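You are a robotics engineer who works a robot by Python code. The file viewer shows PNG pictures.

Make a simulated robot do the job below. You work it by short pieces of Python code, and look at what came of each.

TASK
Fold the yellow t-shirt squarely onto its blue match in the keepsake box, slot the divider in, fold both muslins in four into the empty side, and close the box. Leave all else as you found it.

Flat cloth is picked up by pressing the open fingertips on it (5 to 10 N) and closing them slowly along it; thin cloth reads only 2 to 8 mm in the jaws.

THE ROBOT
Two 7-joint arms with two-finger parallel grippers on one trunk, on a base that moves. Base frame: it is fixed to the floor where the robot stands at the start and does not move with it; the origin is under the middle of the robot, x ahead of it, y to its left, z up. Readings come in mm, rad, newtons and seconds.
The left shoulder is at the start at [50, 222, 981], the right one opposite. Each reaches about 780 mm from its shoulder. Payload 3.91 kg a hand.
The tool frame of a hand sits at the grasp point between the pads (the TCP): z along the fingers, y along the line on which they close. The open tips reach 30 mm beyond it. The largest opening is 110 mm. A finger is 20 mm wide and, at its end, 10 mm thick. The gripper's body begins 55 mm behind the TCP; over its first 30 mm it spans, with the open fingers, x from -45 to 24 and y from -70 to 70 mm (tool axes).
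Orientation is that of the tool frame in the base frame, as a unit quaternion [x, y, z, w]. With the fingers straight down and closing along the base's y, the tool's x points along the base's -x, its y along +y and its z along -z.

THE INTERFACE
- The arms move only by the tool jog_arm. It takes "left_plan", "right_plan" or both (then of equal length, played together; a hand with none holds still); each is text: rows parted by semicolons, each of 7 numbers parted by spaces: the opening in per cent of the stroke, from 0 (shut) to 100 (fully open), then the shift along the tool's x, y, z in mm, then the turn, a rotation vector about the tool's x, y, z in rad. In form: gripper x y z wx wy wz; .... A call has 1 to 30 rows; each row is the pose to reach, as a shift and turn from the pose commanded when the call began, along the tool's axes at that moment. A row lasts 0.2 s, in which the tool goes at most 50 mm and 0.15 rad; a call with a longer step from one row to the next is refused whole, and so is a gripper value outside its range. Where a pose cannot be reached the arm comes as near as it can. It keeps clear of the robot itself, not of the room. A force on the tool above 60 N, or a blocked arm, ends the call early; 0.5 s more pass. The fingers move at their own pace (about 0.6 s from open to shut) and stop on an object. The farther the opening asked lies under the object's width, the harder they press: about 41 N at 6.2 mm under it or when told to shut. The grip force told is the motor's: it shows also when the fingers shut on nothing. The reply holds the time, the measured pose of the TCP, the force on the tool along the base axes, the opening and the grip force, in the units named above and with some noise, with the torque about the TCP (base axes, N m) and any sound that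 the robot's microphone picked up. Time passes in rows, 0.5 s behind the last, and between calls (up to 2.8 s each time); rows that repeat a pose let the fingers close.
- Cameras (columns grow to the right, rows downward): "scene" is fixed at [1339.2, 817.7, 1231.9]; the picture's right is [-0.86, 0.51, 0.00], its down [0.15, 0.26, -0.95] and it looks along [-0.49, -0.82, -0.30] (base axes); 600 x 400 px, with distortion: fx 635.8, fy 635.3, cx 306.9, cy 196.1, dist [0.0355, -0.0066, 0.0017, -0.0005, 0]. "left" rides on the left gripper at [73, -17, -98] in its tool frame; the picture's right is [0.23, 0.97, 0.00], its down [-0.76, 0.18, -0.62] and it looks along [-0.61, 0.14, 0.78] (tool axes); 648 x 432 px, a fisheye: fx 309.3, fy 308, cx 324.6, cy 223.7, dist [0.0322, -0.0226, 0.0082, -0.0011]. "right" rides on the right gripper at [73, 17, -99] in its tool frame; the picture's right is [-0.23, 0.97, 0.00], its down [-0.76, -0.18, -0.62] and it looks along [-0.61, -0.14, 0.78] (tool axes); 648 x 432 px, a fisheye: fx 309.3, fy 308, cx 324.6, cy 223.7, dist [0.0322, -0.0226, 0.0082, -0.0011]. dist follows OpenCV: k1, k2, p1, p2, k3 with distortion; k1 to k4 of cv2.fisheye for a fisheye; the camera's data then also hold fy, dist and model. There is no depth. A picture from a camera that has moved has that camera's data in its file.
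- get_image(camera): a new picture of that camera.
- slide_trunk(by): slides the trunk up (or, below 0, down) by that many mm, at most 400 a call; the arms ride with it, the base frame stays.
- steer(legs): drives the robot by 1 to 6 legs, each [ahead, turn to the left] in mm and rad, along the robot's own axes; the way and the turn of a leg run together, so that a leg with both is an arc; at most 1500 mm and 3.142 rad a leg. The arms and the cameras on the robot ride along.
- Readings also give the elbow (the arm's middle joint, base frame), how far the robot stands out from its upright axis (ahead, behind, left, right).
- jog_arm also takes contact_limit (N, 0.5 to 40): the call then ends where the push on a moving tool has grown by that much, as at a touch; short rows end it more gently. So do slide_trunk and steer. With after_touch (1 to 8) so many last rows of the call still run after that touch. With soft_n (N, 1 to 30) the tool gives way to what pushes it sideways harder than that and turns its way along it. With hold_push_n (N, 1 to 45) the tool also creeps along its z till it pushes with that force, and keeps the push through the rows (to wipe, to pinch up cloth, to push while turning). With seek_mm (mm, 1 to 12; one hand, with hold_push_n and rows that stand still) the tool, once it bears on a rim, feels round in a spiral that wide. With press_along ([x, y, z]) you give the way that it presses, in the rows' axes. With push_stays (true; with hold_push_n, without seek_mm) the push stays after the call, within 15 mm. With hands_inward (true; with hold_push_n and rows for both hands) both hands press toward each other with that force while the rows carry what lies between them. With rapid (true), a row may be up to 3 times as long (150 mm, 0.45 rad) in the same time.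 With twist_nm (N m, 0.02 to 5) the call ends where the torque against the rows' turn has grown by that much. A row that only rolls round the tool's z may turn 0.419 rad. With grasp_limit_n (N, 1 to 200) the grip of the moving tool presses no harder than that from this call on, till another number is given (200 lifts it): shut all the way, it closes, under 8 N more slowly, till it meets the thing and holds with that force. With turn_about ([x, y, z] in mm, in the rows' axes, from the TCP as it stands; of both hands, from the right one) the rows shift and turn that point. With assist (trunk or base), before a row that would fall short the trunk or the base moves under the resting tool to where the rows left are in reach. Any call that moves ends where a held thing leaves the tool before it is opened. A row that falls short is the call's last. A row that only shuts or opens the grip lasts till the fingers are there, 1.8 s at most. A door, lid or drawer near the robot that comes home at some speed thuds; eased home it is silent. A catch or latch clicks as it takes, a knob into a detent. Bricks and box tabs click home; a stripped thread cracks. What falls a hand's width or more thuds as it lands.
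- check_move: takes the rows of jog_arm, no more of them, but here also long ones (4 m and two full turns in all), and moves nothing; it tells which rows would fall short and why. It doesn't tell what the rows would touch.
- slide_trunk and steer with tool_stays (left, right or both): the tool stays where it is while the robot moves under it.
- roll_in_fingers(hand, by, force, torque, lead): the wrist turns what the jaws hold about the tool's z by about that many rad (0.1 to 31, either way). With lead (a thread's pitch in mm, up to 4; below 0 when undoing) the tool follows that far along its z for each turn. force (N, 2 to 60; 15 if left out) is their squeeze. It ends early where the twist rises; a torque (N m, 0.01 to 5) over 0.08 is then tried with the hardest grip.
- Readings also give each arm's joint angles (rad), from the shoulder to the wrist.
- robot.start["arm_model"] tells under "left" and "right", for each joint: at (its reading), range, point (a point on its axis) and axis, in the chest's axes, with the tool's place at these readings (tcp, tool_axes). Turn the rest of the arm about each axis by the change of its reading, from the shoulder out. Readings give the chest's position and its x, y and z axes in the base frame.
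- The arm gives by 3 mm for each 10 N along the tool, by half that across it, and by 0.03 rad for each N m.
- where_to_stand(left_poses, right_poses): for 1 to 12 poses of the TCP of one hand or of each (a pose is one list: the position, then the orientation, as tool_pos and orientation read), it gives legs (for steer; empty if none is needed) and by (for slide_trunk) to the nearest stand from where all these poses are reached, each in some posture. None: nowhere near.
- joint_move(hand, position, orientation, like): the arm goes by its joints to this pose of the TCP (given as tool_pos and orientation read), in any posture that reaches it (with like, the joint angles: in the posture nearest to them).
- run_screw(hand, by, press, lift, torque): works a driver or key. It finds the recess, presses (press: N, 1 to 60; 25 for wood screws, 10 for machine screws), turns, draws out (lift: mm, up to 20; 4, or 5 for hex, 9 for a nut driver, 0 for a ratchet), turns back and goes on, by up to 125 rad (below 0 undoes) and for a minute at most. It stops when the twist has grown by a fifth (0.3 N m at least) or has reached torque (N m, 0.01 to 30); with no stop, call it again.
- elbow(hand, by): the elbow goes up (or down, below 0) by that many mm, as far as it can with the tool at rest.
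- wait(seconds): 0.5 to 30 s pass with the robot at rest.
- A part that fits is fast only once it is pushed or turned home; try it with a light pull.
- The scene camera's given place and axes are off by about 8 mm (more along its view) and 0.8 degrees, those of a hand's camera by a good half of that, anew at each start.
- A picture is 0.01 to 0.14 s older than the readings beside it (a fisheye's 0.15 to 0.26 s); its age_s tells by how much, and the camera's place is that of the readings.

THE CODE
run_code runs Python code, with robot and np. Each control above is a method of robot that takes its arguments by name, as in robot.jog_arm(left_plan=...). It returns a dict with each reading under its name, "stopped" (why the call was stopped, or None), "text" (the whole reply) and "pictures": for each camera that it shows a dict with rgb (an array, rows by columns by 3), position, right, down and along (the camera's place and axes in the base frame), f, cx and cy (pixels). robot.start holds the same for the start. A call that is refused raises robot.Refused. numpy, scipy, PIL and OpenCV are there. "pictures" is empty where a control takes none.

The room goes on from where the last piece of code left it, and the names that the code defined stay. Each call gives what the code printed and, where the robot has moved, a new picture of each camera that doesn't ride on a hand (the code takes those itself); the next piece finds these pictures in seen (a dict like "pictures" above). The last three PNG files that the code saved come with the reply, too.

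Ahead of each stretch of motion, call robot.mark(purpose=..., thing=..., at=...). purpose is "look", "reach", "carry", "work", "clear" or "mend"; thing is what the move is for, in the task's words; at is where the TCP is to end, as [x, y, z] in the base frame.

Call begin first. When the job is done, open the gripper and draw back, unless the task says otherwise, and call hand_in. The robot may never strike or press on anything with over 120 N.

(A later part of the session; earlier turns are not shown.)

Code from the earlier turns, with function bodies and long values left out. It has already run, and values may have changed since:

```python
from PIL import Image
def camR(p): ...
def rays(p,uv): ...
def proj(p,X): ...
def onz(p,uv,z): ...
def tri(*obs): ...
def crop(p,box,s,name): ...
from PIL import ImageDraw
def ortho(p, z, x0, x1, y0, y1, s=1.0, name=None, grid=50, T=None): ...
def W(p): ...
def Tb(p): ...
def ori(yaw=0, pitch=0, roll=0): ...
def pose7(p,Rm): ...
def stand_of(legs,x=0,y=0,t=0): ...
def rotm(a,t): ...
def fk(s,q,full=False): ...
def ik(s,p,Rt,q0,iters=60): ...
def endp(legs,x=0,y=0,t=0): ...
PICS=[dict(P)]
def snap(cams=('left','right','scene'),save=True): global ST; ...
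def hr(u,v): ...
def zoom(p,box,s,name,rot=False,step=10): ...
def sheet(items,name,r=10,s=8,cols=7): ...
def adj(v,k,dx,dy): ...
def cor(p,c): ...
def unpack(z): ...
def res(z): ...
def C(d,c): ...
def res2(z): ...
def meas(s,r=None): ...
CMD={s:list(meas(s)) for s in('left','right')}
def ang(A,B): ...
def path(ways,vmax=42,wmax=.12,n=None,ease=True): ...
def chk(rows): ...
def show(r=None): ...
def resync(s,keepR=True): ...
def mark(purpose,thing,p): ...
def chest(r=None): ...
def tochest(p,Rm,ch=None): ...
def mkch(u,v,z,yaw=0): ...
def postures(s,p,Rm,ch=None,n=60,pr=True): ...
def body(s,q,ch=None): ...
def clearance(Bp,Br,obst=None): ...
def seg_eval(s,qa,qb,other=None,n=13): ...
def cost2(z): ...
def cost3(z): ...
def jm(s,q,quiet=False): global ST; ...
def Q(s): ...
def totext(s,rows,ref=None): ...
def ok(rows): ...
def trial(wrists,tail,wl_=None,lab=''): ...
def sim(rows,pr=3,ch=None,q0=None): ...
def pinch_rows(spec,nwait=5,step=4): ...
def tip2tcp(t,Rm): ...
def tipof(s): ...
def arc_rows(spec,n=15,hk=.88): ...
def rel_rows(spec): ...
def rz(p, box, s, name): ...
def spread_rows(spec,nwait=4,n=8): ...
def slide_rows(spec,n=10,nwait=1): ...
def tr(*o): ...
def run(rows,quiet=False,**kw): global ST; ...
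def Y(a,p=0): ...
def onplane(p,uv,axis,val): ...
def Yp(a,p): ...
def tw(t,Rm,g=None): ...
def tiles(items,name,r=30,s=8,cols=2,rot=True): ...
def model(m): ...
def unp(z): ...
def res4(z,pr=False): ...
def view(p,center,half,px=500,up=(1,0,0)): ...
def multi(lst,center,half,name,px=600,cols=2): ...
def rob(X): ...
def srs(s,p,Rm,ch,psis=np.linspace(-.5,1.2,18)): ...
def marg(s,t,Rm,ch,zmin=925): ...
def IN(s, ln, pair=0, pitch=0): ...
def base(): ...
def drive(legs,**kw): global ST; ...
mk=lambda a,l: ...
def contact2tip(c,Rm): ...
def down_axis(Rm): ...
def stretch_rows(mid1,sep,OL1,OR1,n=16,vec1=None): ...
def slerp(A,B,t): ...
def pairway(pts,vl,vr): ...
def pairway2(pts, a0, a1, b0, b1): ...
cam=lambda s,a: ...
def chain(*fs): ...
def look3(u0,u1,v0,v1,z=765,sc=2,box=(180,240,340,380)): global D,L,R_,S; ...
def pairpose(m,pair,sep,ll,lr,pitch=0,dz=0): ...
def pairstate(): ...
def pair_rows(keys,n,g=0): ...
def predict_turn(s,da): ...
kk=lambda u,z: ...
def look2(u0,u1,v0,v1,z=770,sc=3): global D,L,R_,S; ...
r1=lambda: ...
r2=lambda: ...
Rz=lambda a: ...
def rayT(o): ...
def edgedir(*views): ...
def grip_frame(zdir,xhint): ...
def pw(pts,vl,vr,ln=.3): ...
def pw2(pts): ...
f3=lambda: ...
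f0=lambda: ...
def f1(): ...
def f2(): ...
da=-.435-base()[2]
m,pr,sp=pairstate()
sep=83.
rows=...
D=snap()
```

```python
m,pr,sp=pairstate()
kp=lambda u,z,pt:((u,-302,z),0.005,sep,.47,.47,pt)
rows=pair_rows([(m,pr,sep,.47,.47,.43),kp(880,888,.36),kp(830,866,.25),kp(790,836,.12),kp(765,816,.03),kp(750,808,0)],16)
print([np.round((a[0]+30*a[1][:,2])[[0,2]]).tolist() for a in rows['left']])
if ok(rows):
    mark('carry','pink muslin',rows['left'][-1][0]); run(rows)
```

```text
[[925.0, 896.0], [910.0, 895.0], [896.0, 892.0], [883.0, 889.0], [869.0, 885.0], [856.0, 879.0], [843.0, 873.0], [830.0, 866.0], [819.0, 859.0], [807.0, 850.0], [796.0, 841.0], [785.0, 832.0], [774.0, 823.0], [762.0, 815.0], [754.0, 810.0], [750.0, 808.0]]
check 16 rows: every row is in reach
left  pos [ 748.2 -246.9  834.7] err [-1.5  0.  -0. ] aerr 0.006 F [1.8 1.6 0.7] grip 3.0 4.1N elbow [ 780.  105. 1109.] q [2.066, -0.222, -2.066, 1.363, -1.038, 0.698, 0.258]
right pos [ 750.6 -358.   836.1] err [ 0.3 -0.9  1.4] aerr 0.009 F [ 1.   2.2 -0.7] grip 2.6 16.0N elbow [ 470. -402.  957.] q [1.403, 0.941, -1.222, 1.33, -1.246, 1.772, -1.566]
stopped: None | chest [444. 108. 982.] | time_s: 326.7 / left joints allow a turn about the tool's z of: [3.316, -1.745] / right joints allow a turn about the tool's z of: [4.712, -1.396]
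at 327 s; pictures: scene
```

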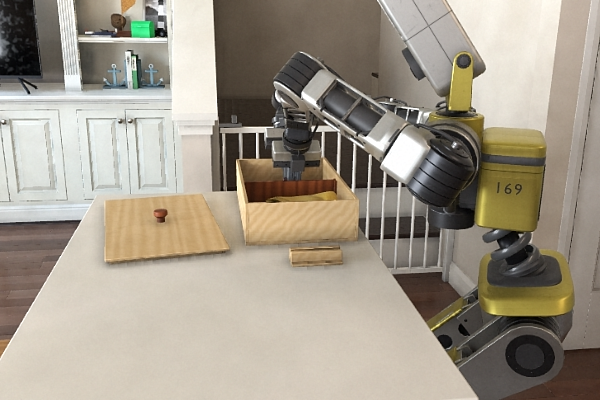

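```python
look2(640,890,-405,-195,z=785)
```

```text
pics 77
at 327 s; pictures: left.png, right.png, a.png
```

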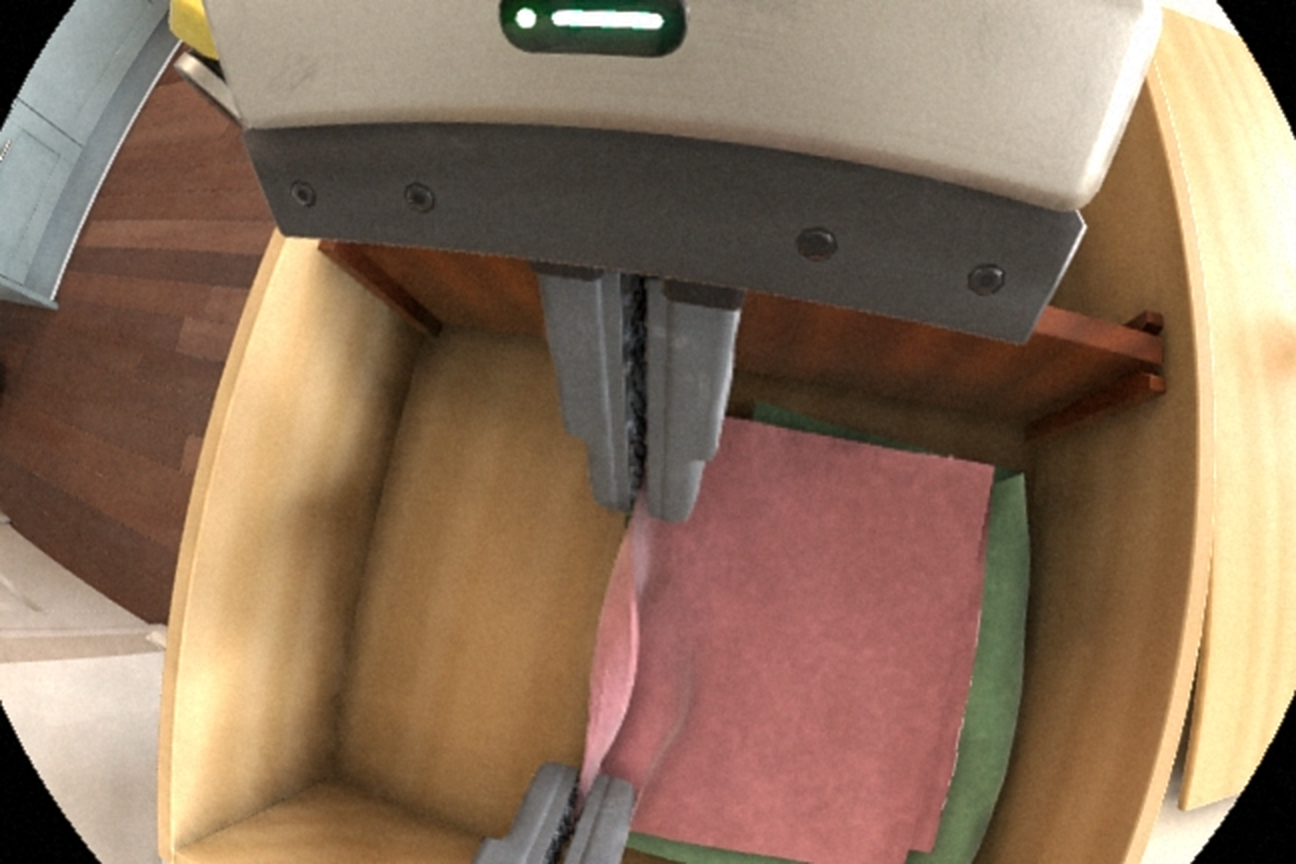

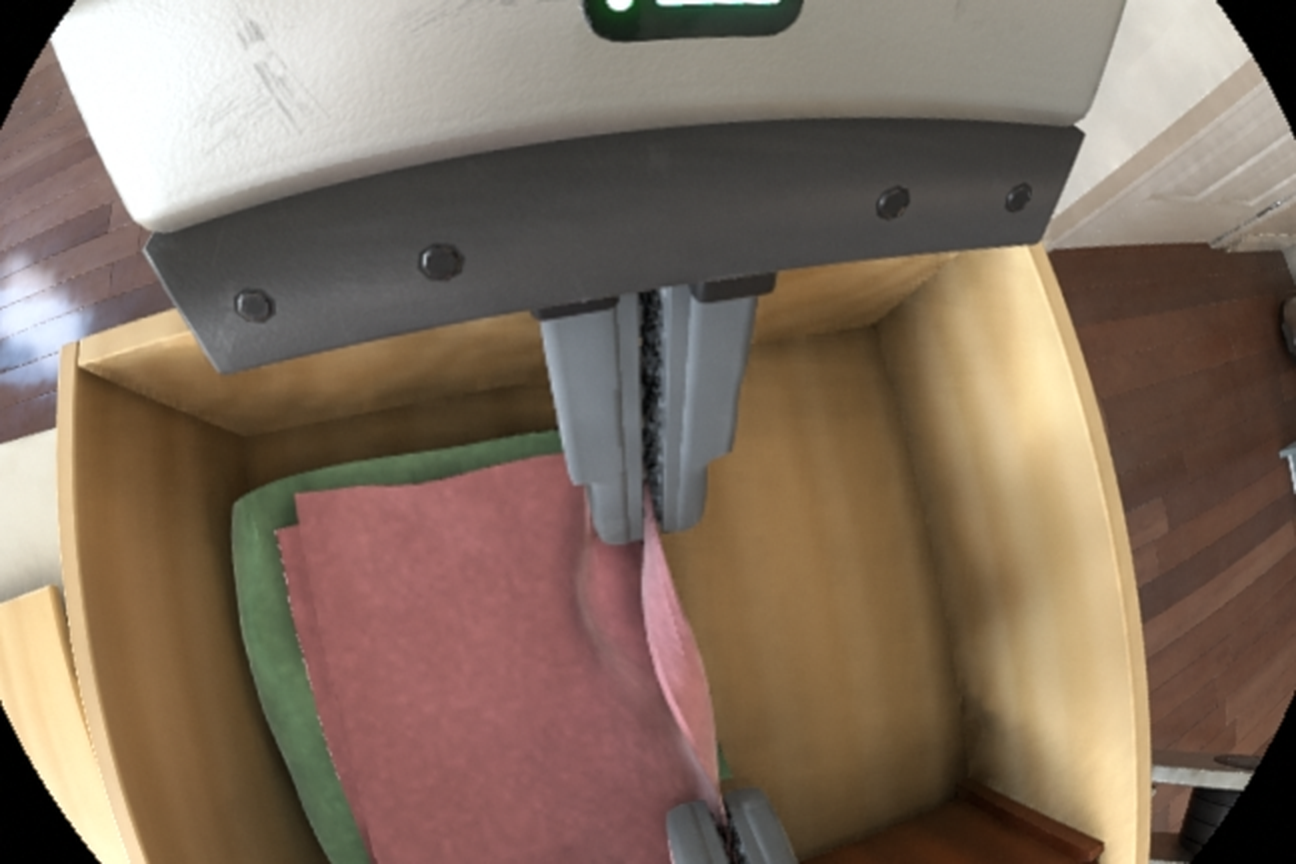

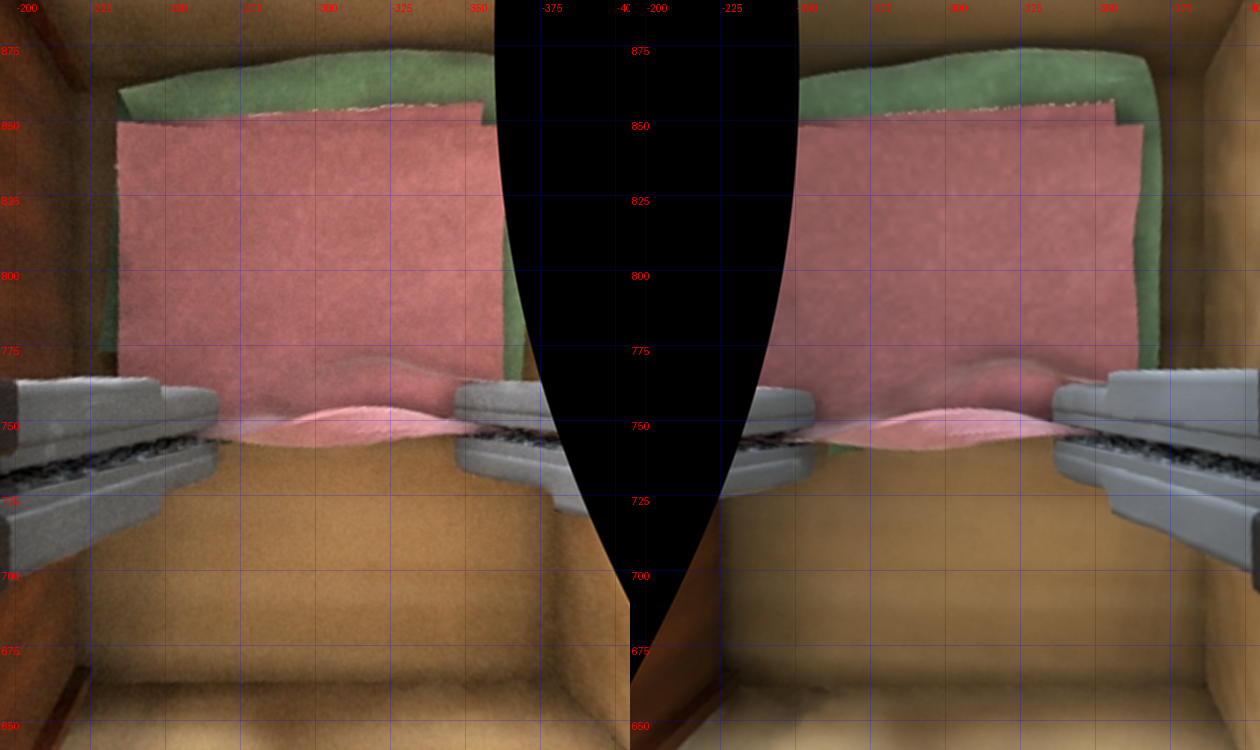

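```python
r1=lambda:rel_rows({s:[((-1,0,-4),0),((-2,0,-7),0),((-4,0,-7),22),((-5,0,-5),26),((-6,0,8),26)] for s in CMD})
r2=lambda:path({'left':[(CMD['left'][0]+[0,6,50],None,28),(CMD['left'][0]+[25,30,115],None,32)],'right':[(CMD['right'][0]+[0,-6,50],None,28),(CMD['right'][0]+[30,-8,115],None,32)]},vmax=34)
rows=chain(r1,r2)
if ok(rows):
    mark('clear','pink muslin',rows['left'][-1][0]); run(rows)
```

```text
check 10 rows: every row is in reach
left  pos [ 767.4 -216.5  958. ] err [-1.3  0.4  0.3] aerr 0.006 F [1.1 1.4 0.5] grip 32.0 0.1N elbow [ 784.  156. 1158.] q [2.225, -0.056, -1.894, 1.36, -0.913, 0.955, 0.136]
right pos [ 774.3 -365.5  958.9] err [-0.  -0.4  1.2] aerr 0.006 F [-0.3 -0.9 -0.5] grip 31.7 0.1N elbow [ 510. -384. 1034.] q [1.791, 0.787, -1.428, 1.042, -1.089, 1.948, -1.576]
stopped: None | chest [444. 108. 982.] | time_s: 329.2 / left joints allow a turn about the tool's z of: [3.142, -3.142] / right joints allow a turn about the tool's z of: [4.712, -1.396]
at 329 s; pictures: scene
```

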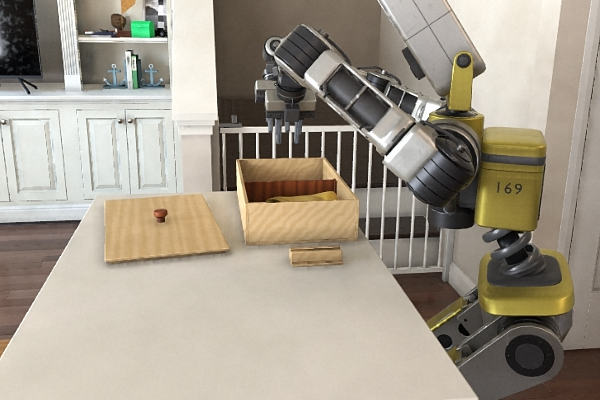

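```python
look2(640,890,-405,-195,z=785)
```

```text
pics 78
at 329 s; pictures: left.png, right.png, a.png
```

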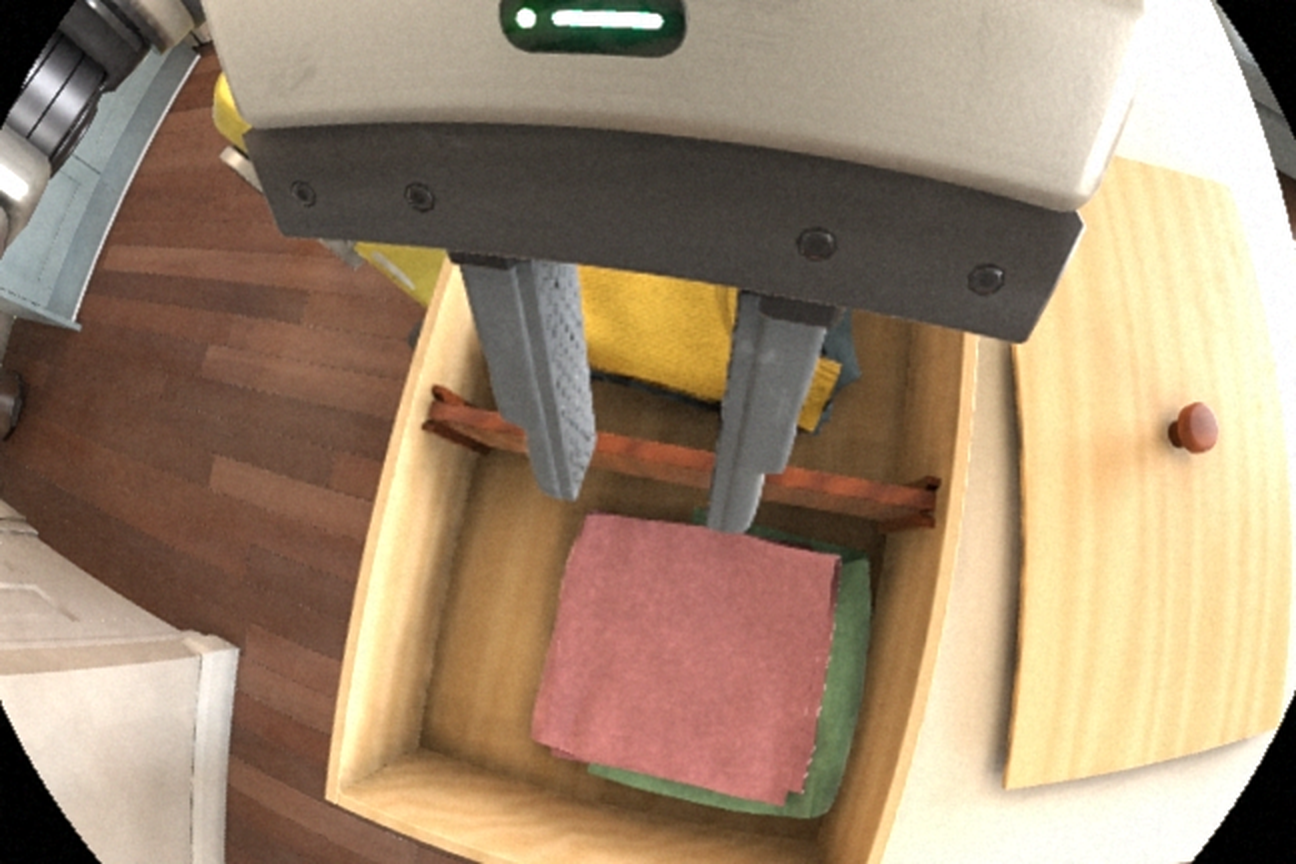

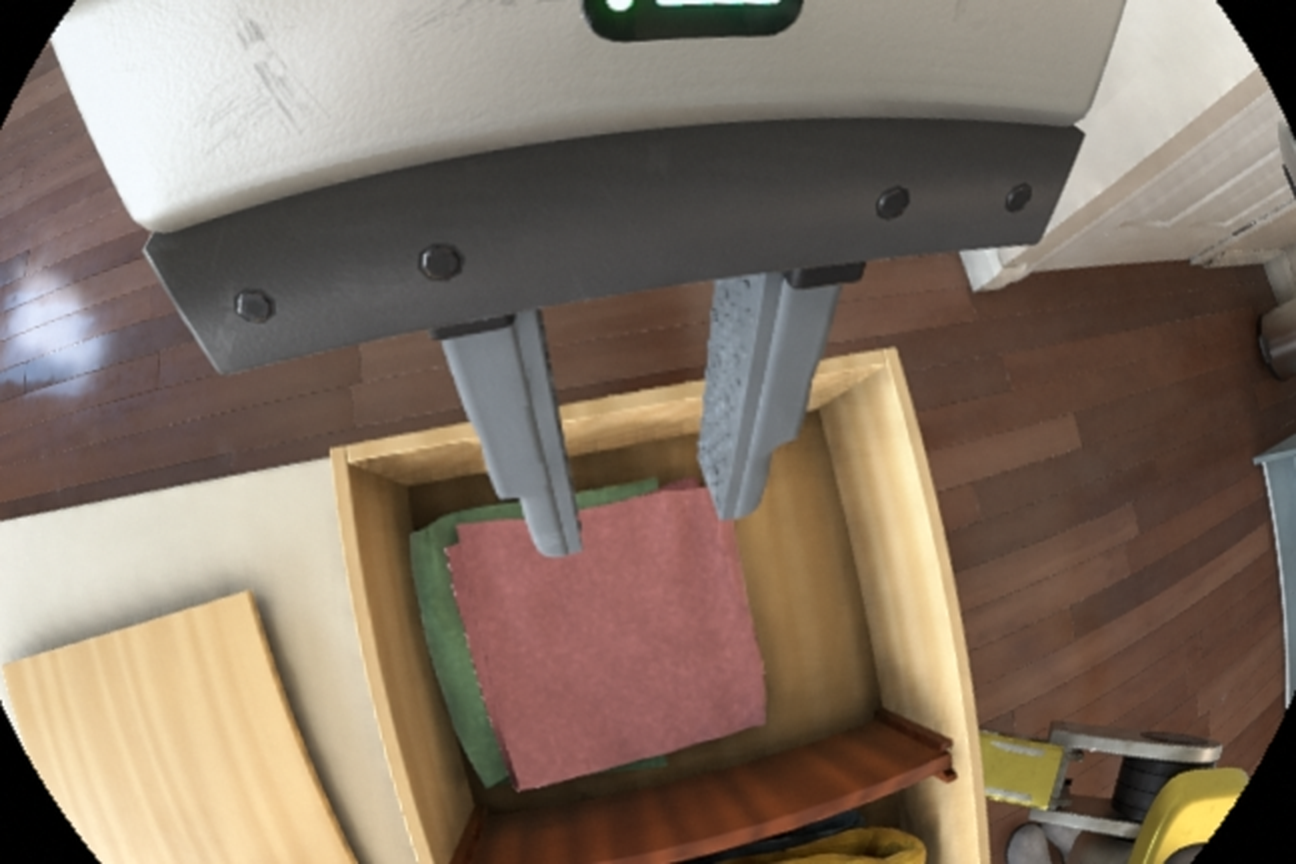

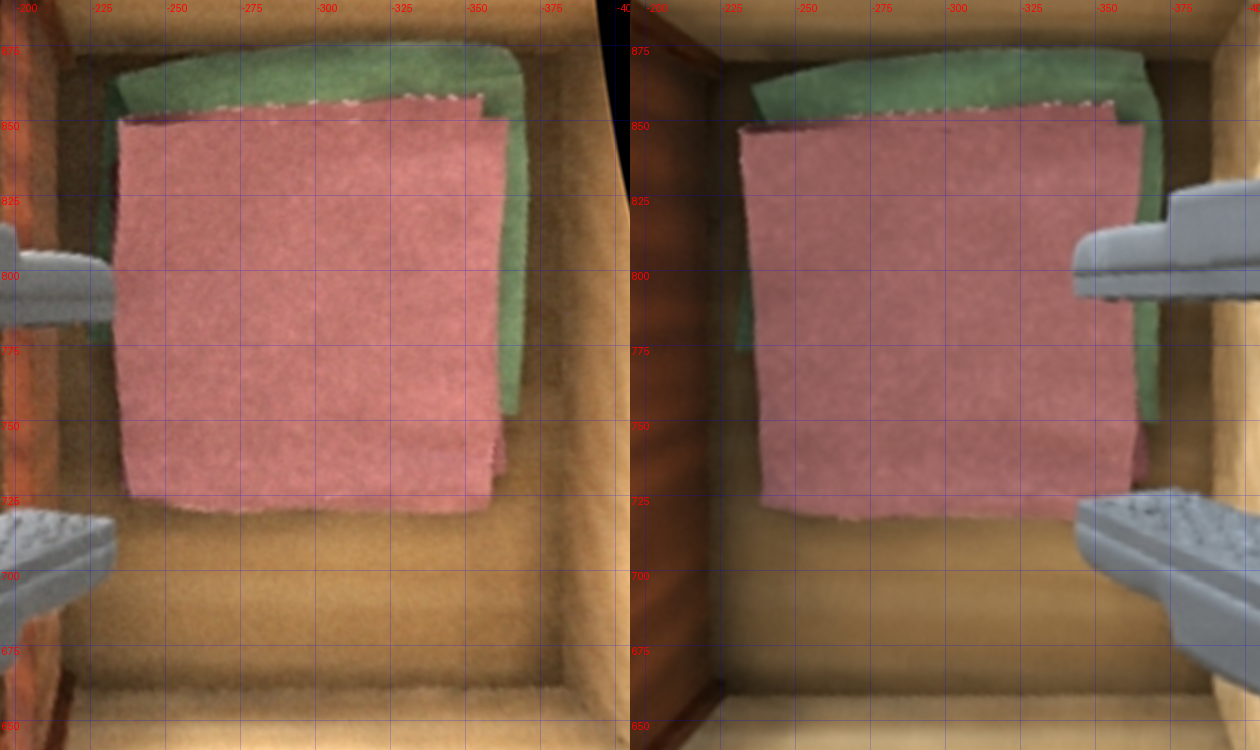

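```python
def rect(c,yaw,lu,lv,z):
    return np.array([[c[0],c[1],z]])+np.array([[a*lu/2,b*lv/2,0] for a,b in ((-1,1),(1,1),(1,-1),(-1,-1))])@Rz(yaw).T
BOX=rect((764.0,-196.7),.005,238,404,850.4)
LID=np.array([[917.2,49.7,770],[1152.7,83.3,770],[1209.4,-314.2,770],[973.9,-347.8,770]])
def corners(items,name,half=14,px=240,cols=6):
    out=Image.new('RGB',(cols*px,((len(items)+cols-1)//cols)*px)); bk=[]
    for j,(i,c,P) in enumerate(items):
        p=C(PICS[i],c); im=ortho(p,P[2],P[0]-half,P[0]+half,P[1]-half,P[1]+half,px/(2*half),None,0,W); d=ImageDraw.Draw(im,'RGBA')
        d.line([(px/2,0),(px/2,px)],fill=(0,0,255,110)); d.line([(0,px/2),(px,px/2)],fill=(0,0,255,110)); d.text((2,2),f'{i}{c[0]} {np.round(P)}',fill=(255,0,0,255))
        out.paste(im,((j%cols)*px,(j//cols)*px))
    out.save(name)
corners([(78,'left',BOX[2]),(78,'left',BOX[3]),(78,'right',BOX[2]),(78,'right',BOX[3]),(76,'left',BOX[2]),(76,'right',BOX[2]),
         (75,'left',BOX[0]),(75,'left',BOX[1]),(75,'right',BOX[1]),(73,'right',BOX[1]),(62,'left',BOX[0]),(62,'left',BOX[1]),
         (78,'left',LID[3]),(78,'right',LID[3]),(78,'right',LID[2]),(76,'right',LID[2]),(75,'left',LID[0]),(75,'left',LID[1]),
         (75,'right',LID[0]),(75,'right',LID[1]),(57,'left',LID[3]),(57,'right',LID[3]),(57,'right',LID[2]),(73,'right',LID[0])],'a.png')
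ch=chest()
for pt in (.2,.3,.4,.5):
    print(pt,'L',[(az,round(float(marg('left',(1063,-132,775),Rz(az)@ori(np.pi,pt),ch)),2),round(float(marg('left',(1040,-135,895),Rz(az)@ori(np.pi,pt),ch)),2),round(float(marg('left',(764,-197,866),Rz(az-.137)@ori(np.pi,pt),ch)),2)) for az in (-.7,)],
      'R',[(az,round(float(marg('right',(1063,-132,775),Rz(az)@ori(0,pt),ch)),2),round(float(marg('right',(764,-197,866),Rz(az-.137)@ori(0,pt),ch)),2)) for az in (0,)])
```

```text
0.2 L [(-0.7, -1.0, -1.0, 0.26)] R [(0, -1.0, 0.51)]
0.3 L [(-0.7, 0.39, 0.38, 0.3)] R [(0, -1.0, 0.42)]
0.4 L [(-0.7, 0.52, 0.51, 0.33)] R [(0, 0.04, 0.33)]
0.5 L [(-0.7, 0.6, 0.59, 0.35)] R [(0, 0.25, 0.24)]
at 329 s; pictures: a.png
```

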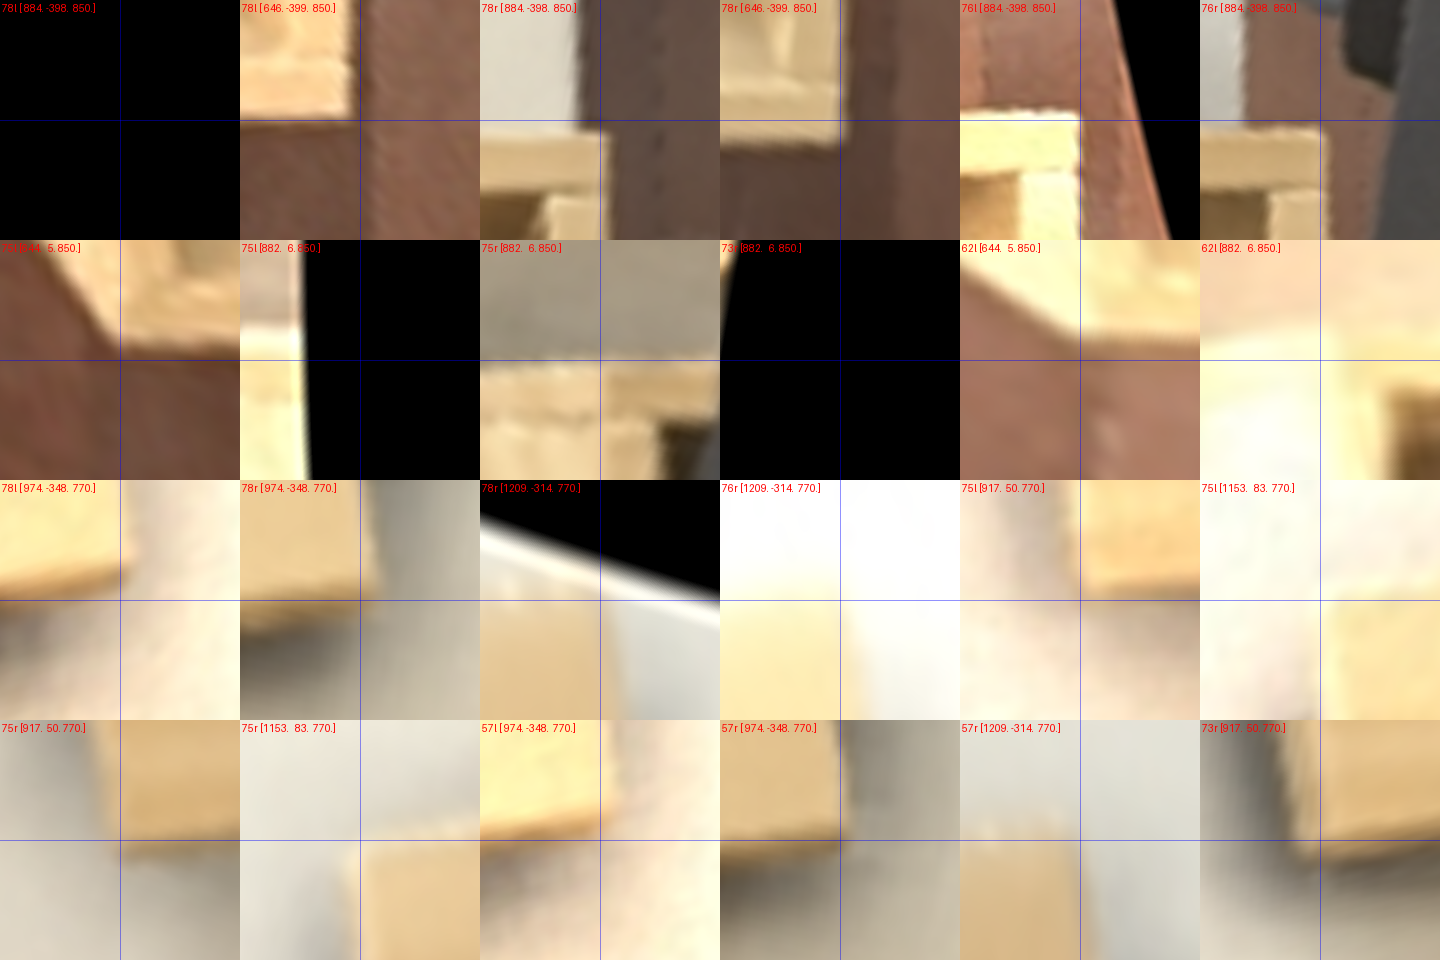

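```python
R_=C(PICS[78],'right'); L=C(PICS[78],'left')
print('pillar',onplane(R_,[hr(985,290),hr(1200,262),hr(1280,378),hr(1255,460)],2,0).round())
print('gate',onplane(C(PICS[66],'left'),[hr(445,782),hr(608,832)],2,20).round())
ob=multi([(56,'left'),(55,'left'),(78,'left'),(65,'left'),(67,'left'),(78,'scene')],(1063,-132,785),28,'a.png',px=420,cols=3)
```

```text
pillar [[ -184.  -702.     0.]
 [-1198.  -725.     0.]
 [-1529.  -290.     0.]
 [-1171.   -80.     0.]]
gate [[-2177. -5376.    20.]
 [ -504. -5627.    20.]]
at 329 s; pictures: a.png
```

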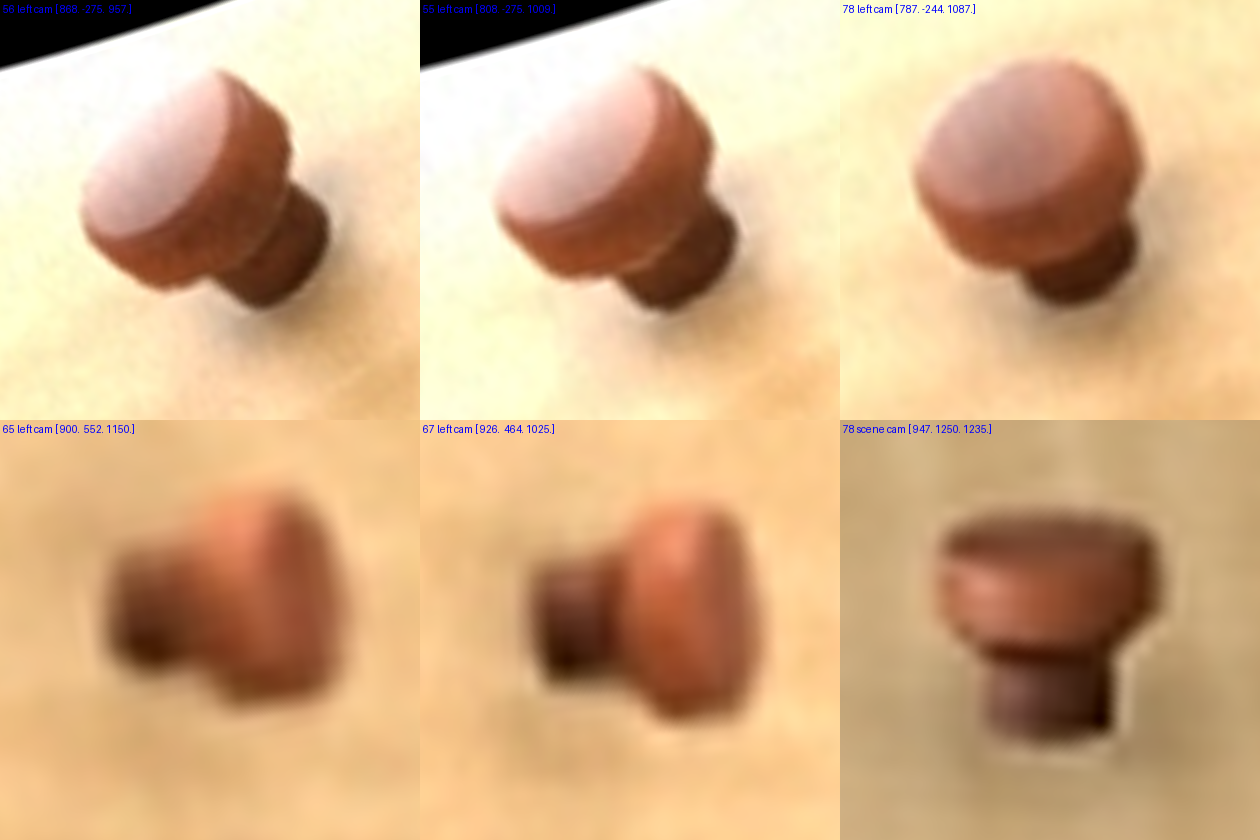

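```python
print('cap top',tr(ob(153,152),ob(577,143),ob(1010,132),ob(712,612),ob(1050,535)))
OK_=Rz(-.70)@ori(np.pi,.34); kc=np.array([1063.3,-132.2,794.])
RW=IN('right',1.0)
rows=path({'left':[tw((900,-175,925),slerp(CMD['left'][1],OK_,.55),46),tw(kc-62*OK_[:,2],OK_,56)],
           'right':[tw((745,-430,940),slerp(CMD['right'][1],RW,.55),40),tw((700,-490,925),RW,50)]},vmax=40,wmax=.13)
sim(rows,4)
if ok(rows):
    mark('reach','lid of the keepsake box',rows['left'][-1][0]); run(rows)
```

```text
cap top (array([1064.2, -132.1,  797.9]), [0.8, 0.3, 1.5, 1.1, 1.3])
left 0 [ 785. -210.  958.] [ 2.23 -0.03 -1.92  1.36 -0.91  0.96  0.17] elbow [ 787.  162. 1159.] 0 0.0
left 4 [ 909. -159.  951.] [ 2.22  0.05 -2.1   1.22 -0.91  1.05  0.35] elbow [ 802.  183. 1155.] 0 0.0
left 8 [1029. -116.  889.] [ 2.02  0.04 -2.25  0.9  -0.93  1.08  0.38] elbow [ 830.  171. 1101.] 0 0.0
left 9 [1040. -112.  881.] [ 1.99  0.03 -2.26  0.85 -0.93  1.09  0.37] elbow [ 832.  167. 1092.] 0 0.0
right 0 [ 771. -378.  959.] [ 1.79  0.78 -1.43  0.96 -1.07  1.98 -1.63] elbow [ 512. -384. 1034.] 0 0.0
right 4 [ 741. -458.  961.] [ 2.07  0.69 -2.54  0.62 -0.21  1.98 -2.13] elbow [ 514. -369. 1082.] 23 0.06
right 8 [ 704. -512.  944.] [ 2.05  0.85 -2.54  0.68 -0.17  1.98 -2.17] elbow [ 475. -390. 1062.] 56 0.16
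right 9 [ 700. -515.  941.] [ 2.05  0.87 -2.54  0.69 -0.16  1.98 -2.18] elbow [ 471. -392. 1060.] 58 0.16
check 10 rows: right hand would fall short: row 4, 5, 6, 7, 8, 9, 10 (row 4: joint 6 at its end (1 is at the shoulder); short by 16.0 mm and 0.052 rad; no clear posture reaches the last pose from here; it does with the base 200.0 mm ahead and 0.0 to the left; with assist the robot looks for a place from which the rows are in reach)
at 329 s; pictures: scene
```

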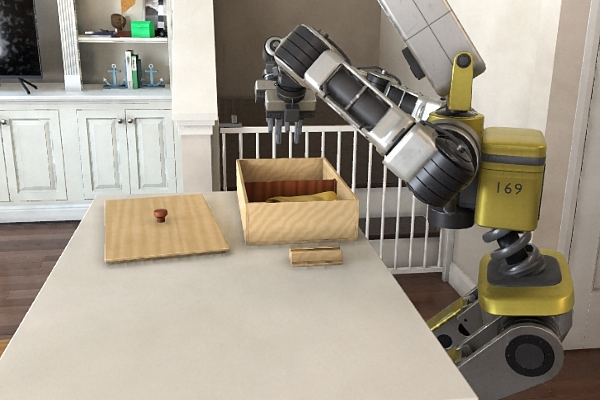

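```python
D=snap(); i=len(PICS)-1
corners([(i,'left',P) for P in LID]+[(i,'left',BOX[1]),(i,'left',BOX[2])]+[(i,'right',P) for P in BOX]+[(i,'right',LID[3]),(i,'right',LID[2])]+[(i,'left',BOX[0]),(i,'left',BOX[3]),(i,'left',np.array([1063.3,-132.2,800]))],'a.png',half=20)
```

```text
pics 79
at 329 s; pictures: left.png, right.png, a.png
```

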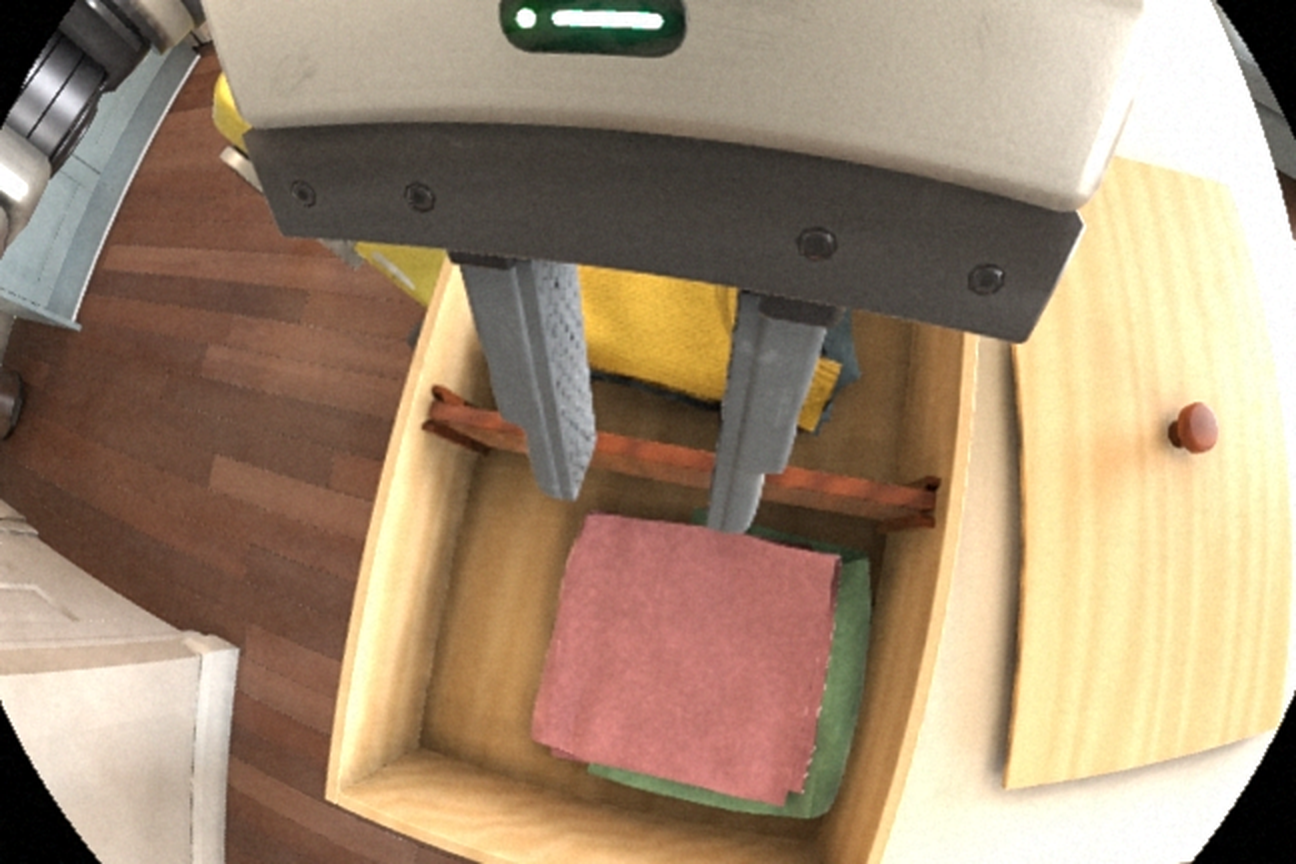

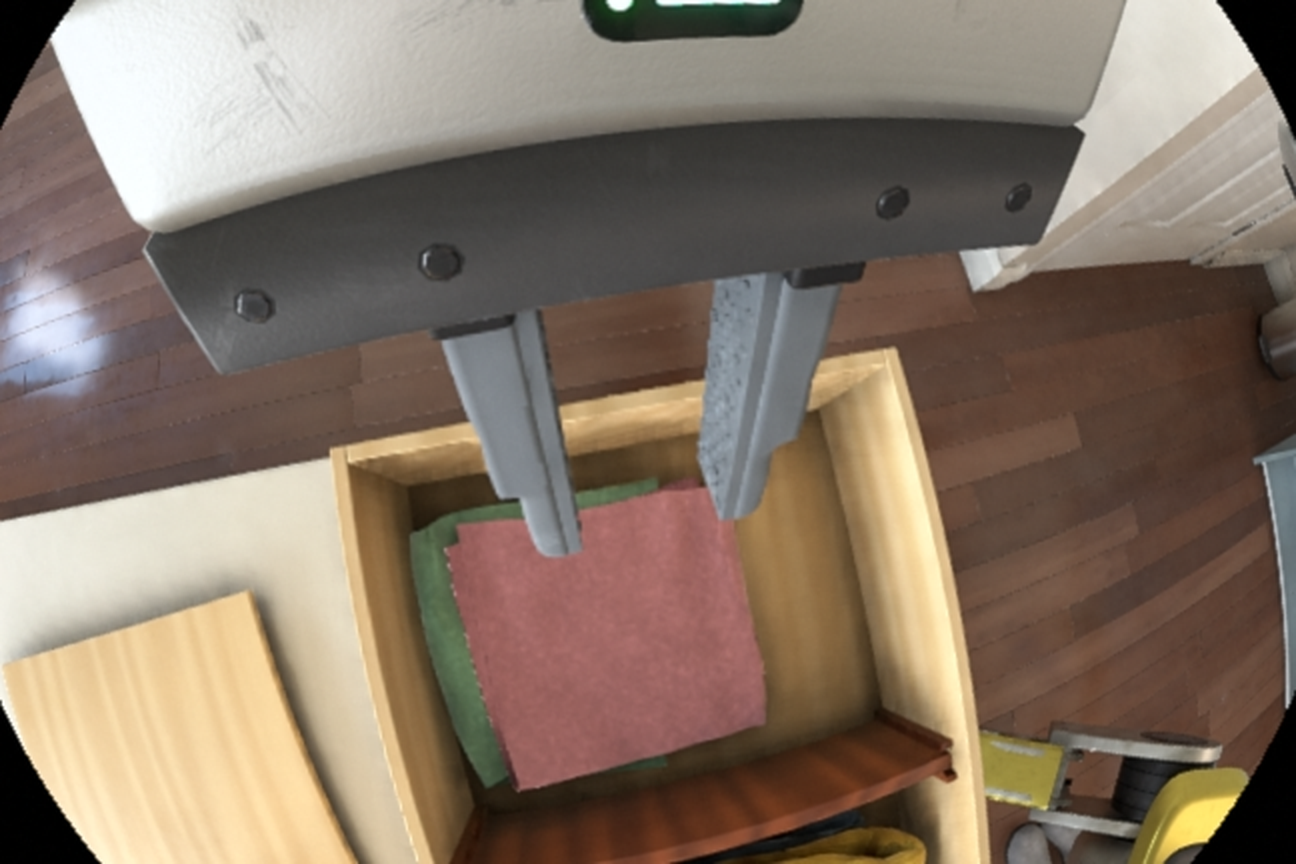

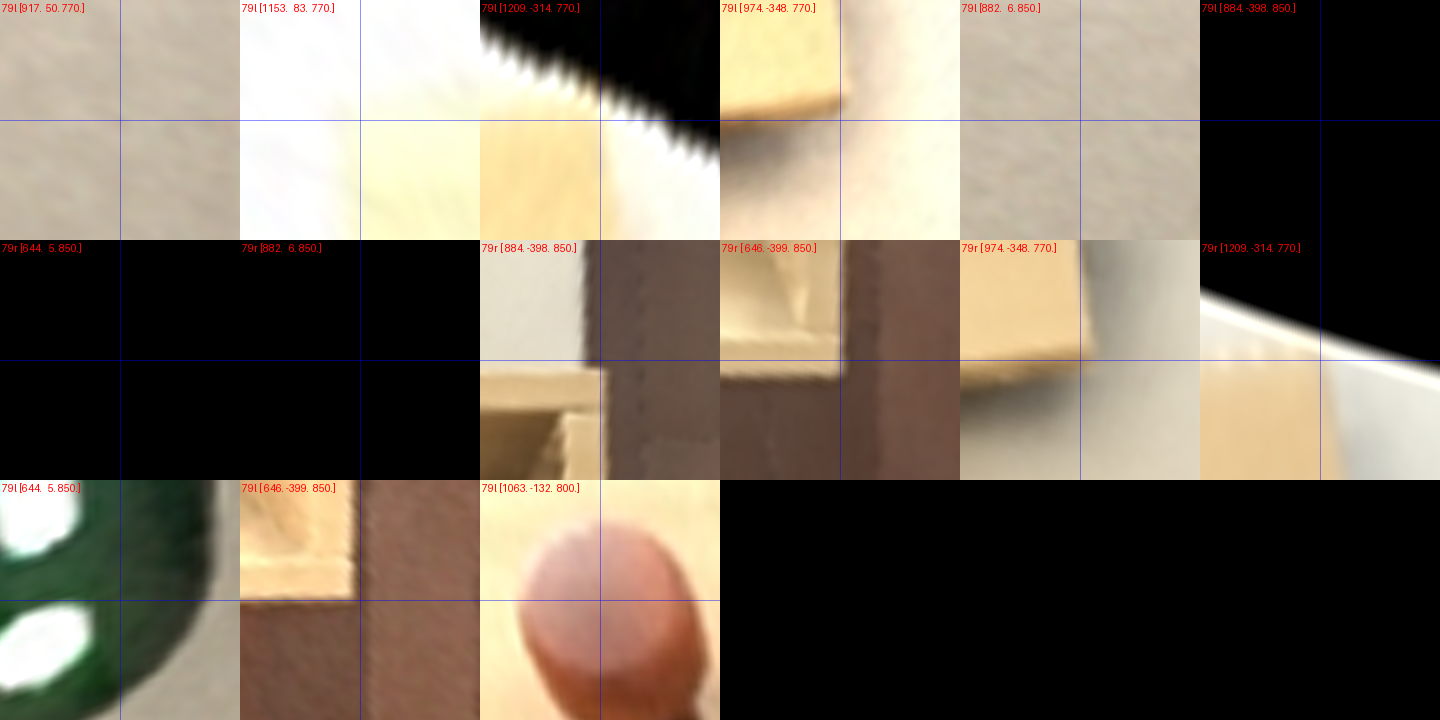

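```python
for t,az,ln in [((580,-440,925),-.9,1.2),((570,-430,925),-1.0,1.1),((585,-450,915),-1.1,1.2),((590,-440,930),-1.2,1.0)]:
    print(t,az,ln,round(float(marg('right',t,Rz(az)@IN('right',ln),chest())),2))
RW=Rz(-1.05)@IN('right',1.15); kc=np.array([1063.8,-132.2,793.])
rows=path({'left':[tw((900,-175,925),slerp(CMD['left'][1],OK_,.55),46),tw(kc-62*OK_[:,2],OK_,56)],
           'right':[tw((670,-400,940),slerp(CMD['right'][1],RW,.55),40),tw((580,-440,925),RW,50)]},vmax=40,wmax=.13)
sim(rows,4)
if ok(rows):
    mark('reach','lid of the keepsake box',rows['left'][-1][0]); run(rows)
```

```text
(580, -440, 925) -0.9 1.2 0.43
(570, -430, 925) -1.0 1.1 0.41
(585, -450, 915) -1.1 1.2 0.48
(590, -440, 930) -1.2 1.0 0.35
left 0 [ 779. -212.  958.] [ 2.23 -0.04 -1.91  1.36 -0.91  0.96  0.17] elbow [ 785.  160. 1159.] 0 0.0
left 4 [ 874. -173.  954.] [ 2.24  0.03 -2.06  1.28 -0.91  1.02  0.33] elbow [ 796.  180. 1160.] 0 0.0
left 8 [ 996. -128.  908.] [ 2.09  0.05 -2.22  1.02 -0.93  1.07  0.39] elbow [ 822.  177. 1121.] 0 0.0
left 10 [1040. -112.  880.] [ 1.99  0.03 -2.26  0.84 -0.93  1.09  0.37] elbow [ 832.  167. 1091.] 0 0.0
right 0 [ 762. -371.  958.] [ 1.78  0.86 -1.41  1.1  -1.05  1.92 -1.52] elbow [ 491. -393. 1028.] 0 0.0
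right 4 [ 674. -411.  960.] [ 1.68  1.34 -1.33  1.42 -0.83  1.66 -1.3 ] elbow [ 353. -409.  996.] 0 0.0
right 8 [ 584. -444.  946.] [ 1.58  1.79 -1.4   1.61 -0.56  1.38 -1.29] elbow [ 230. -362.  985.] 0 0.0
right 10 [ 556. -454.  937.] [ 1.58  1.92 -1.47  1.65 -0.47  1.3  -1.32] elbow [ 200. -340.  984.] 0 0.0
check 11 rows: every row is in reach
left  pos [1039.6 -112.9  879.4] err [-0.7 -0.5 -0.3] aerr 0.007 F [ 0.9  0.5 -0.3] grip 54.8 0.0N elbow [ 833.  168. 1088.] q [1.983, 0.038, -2.236, 0.846, -0.958, 1.101, 0.374]
right pos [ 557.  -455.1  938.6] err [ 0.7 -1.5  1.3] aerr 0.003 F [ 0.6 -0.9  0.3] grip 49.8 0.1N elbow [ 201. -341.  980.] q [1.597, 1.908, -1.47, 1.639, -0.478, 1.314, -1.311]
stopped: None | chest [444. 108. 980.] | time_s: 331.9 / left joints allow a turn about the tool's z of: [3.316, -2.618] / right joints allow a turn about the tool's z of: [5.411, -1.745]
at 332 s; pictures: scene
```

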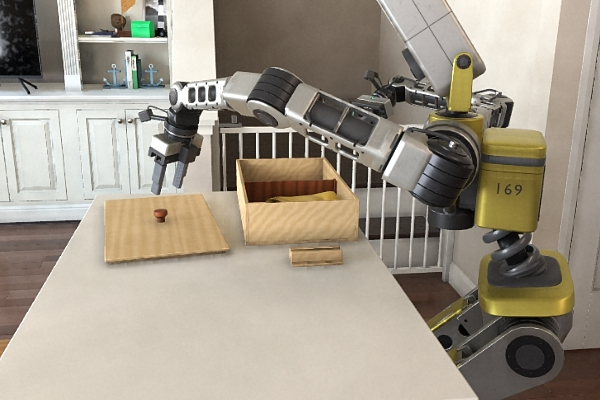

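```python
D=snap(); i=len(PICS)-1; IH=i
corners([(i,'left',P) for P in LID]+[(i,'left',BOX[1]),(i,'left',BOX[2])]+[(i,'right',P) for P in BOX]+[(i,'right',LID[3]),(i,'right',LID[2])]+[(i,'left',BOX[0]),(i,'left',BOX[3]),(i,'left',np.array([1063.8,-132.2,798]))],'a.png',half=20)
```

```text
pics 80
at 332 s; pictures: left.png, right.png, a.png
```

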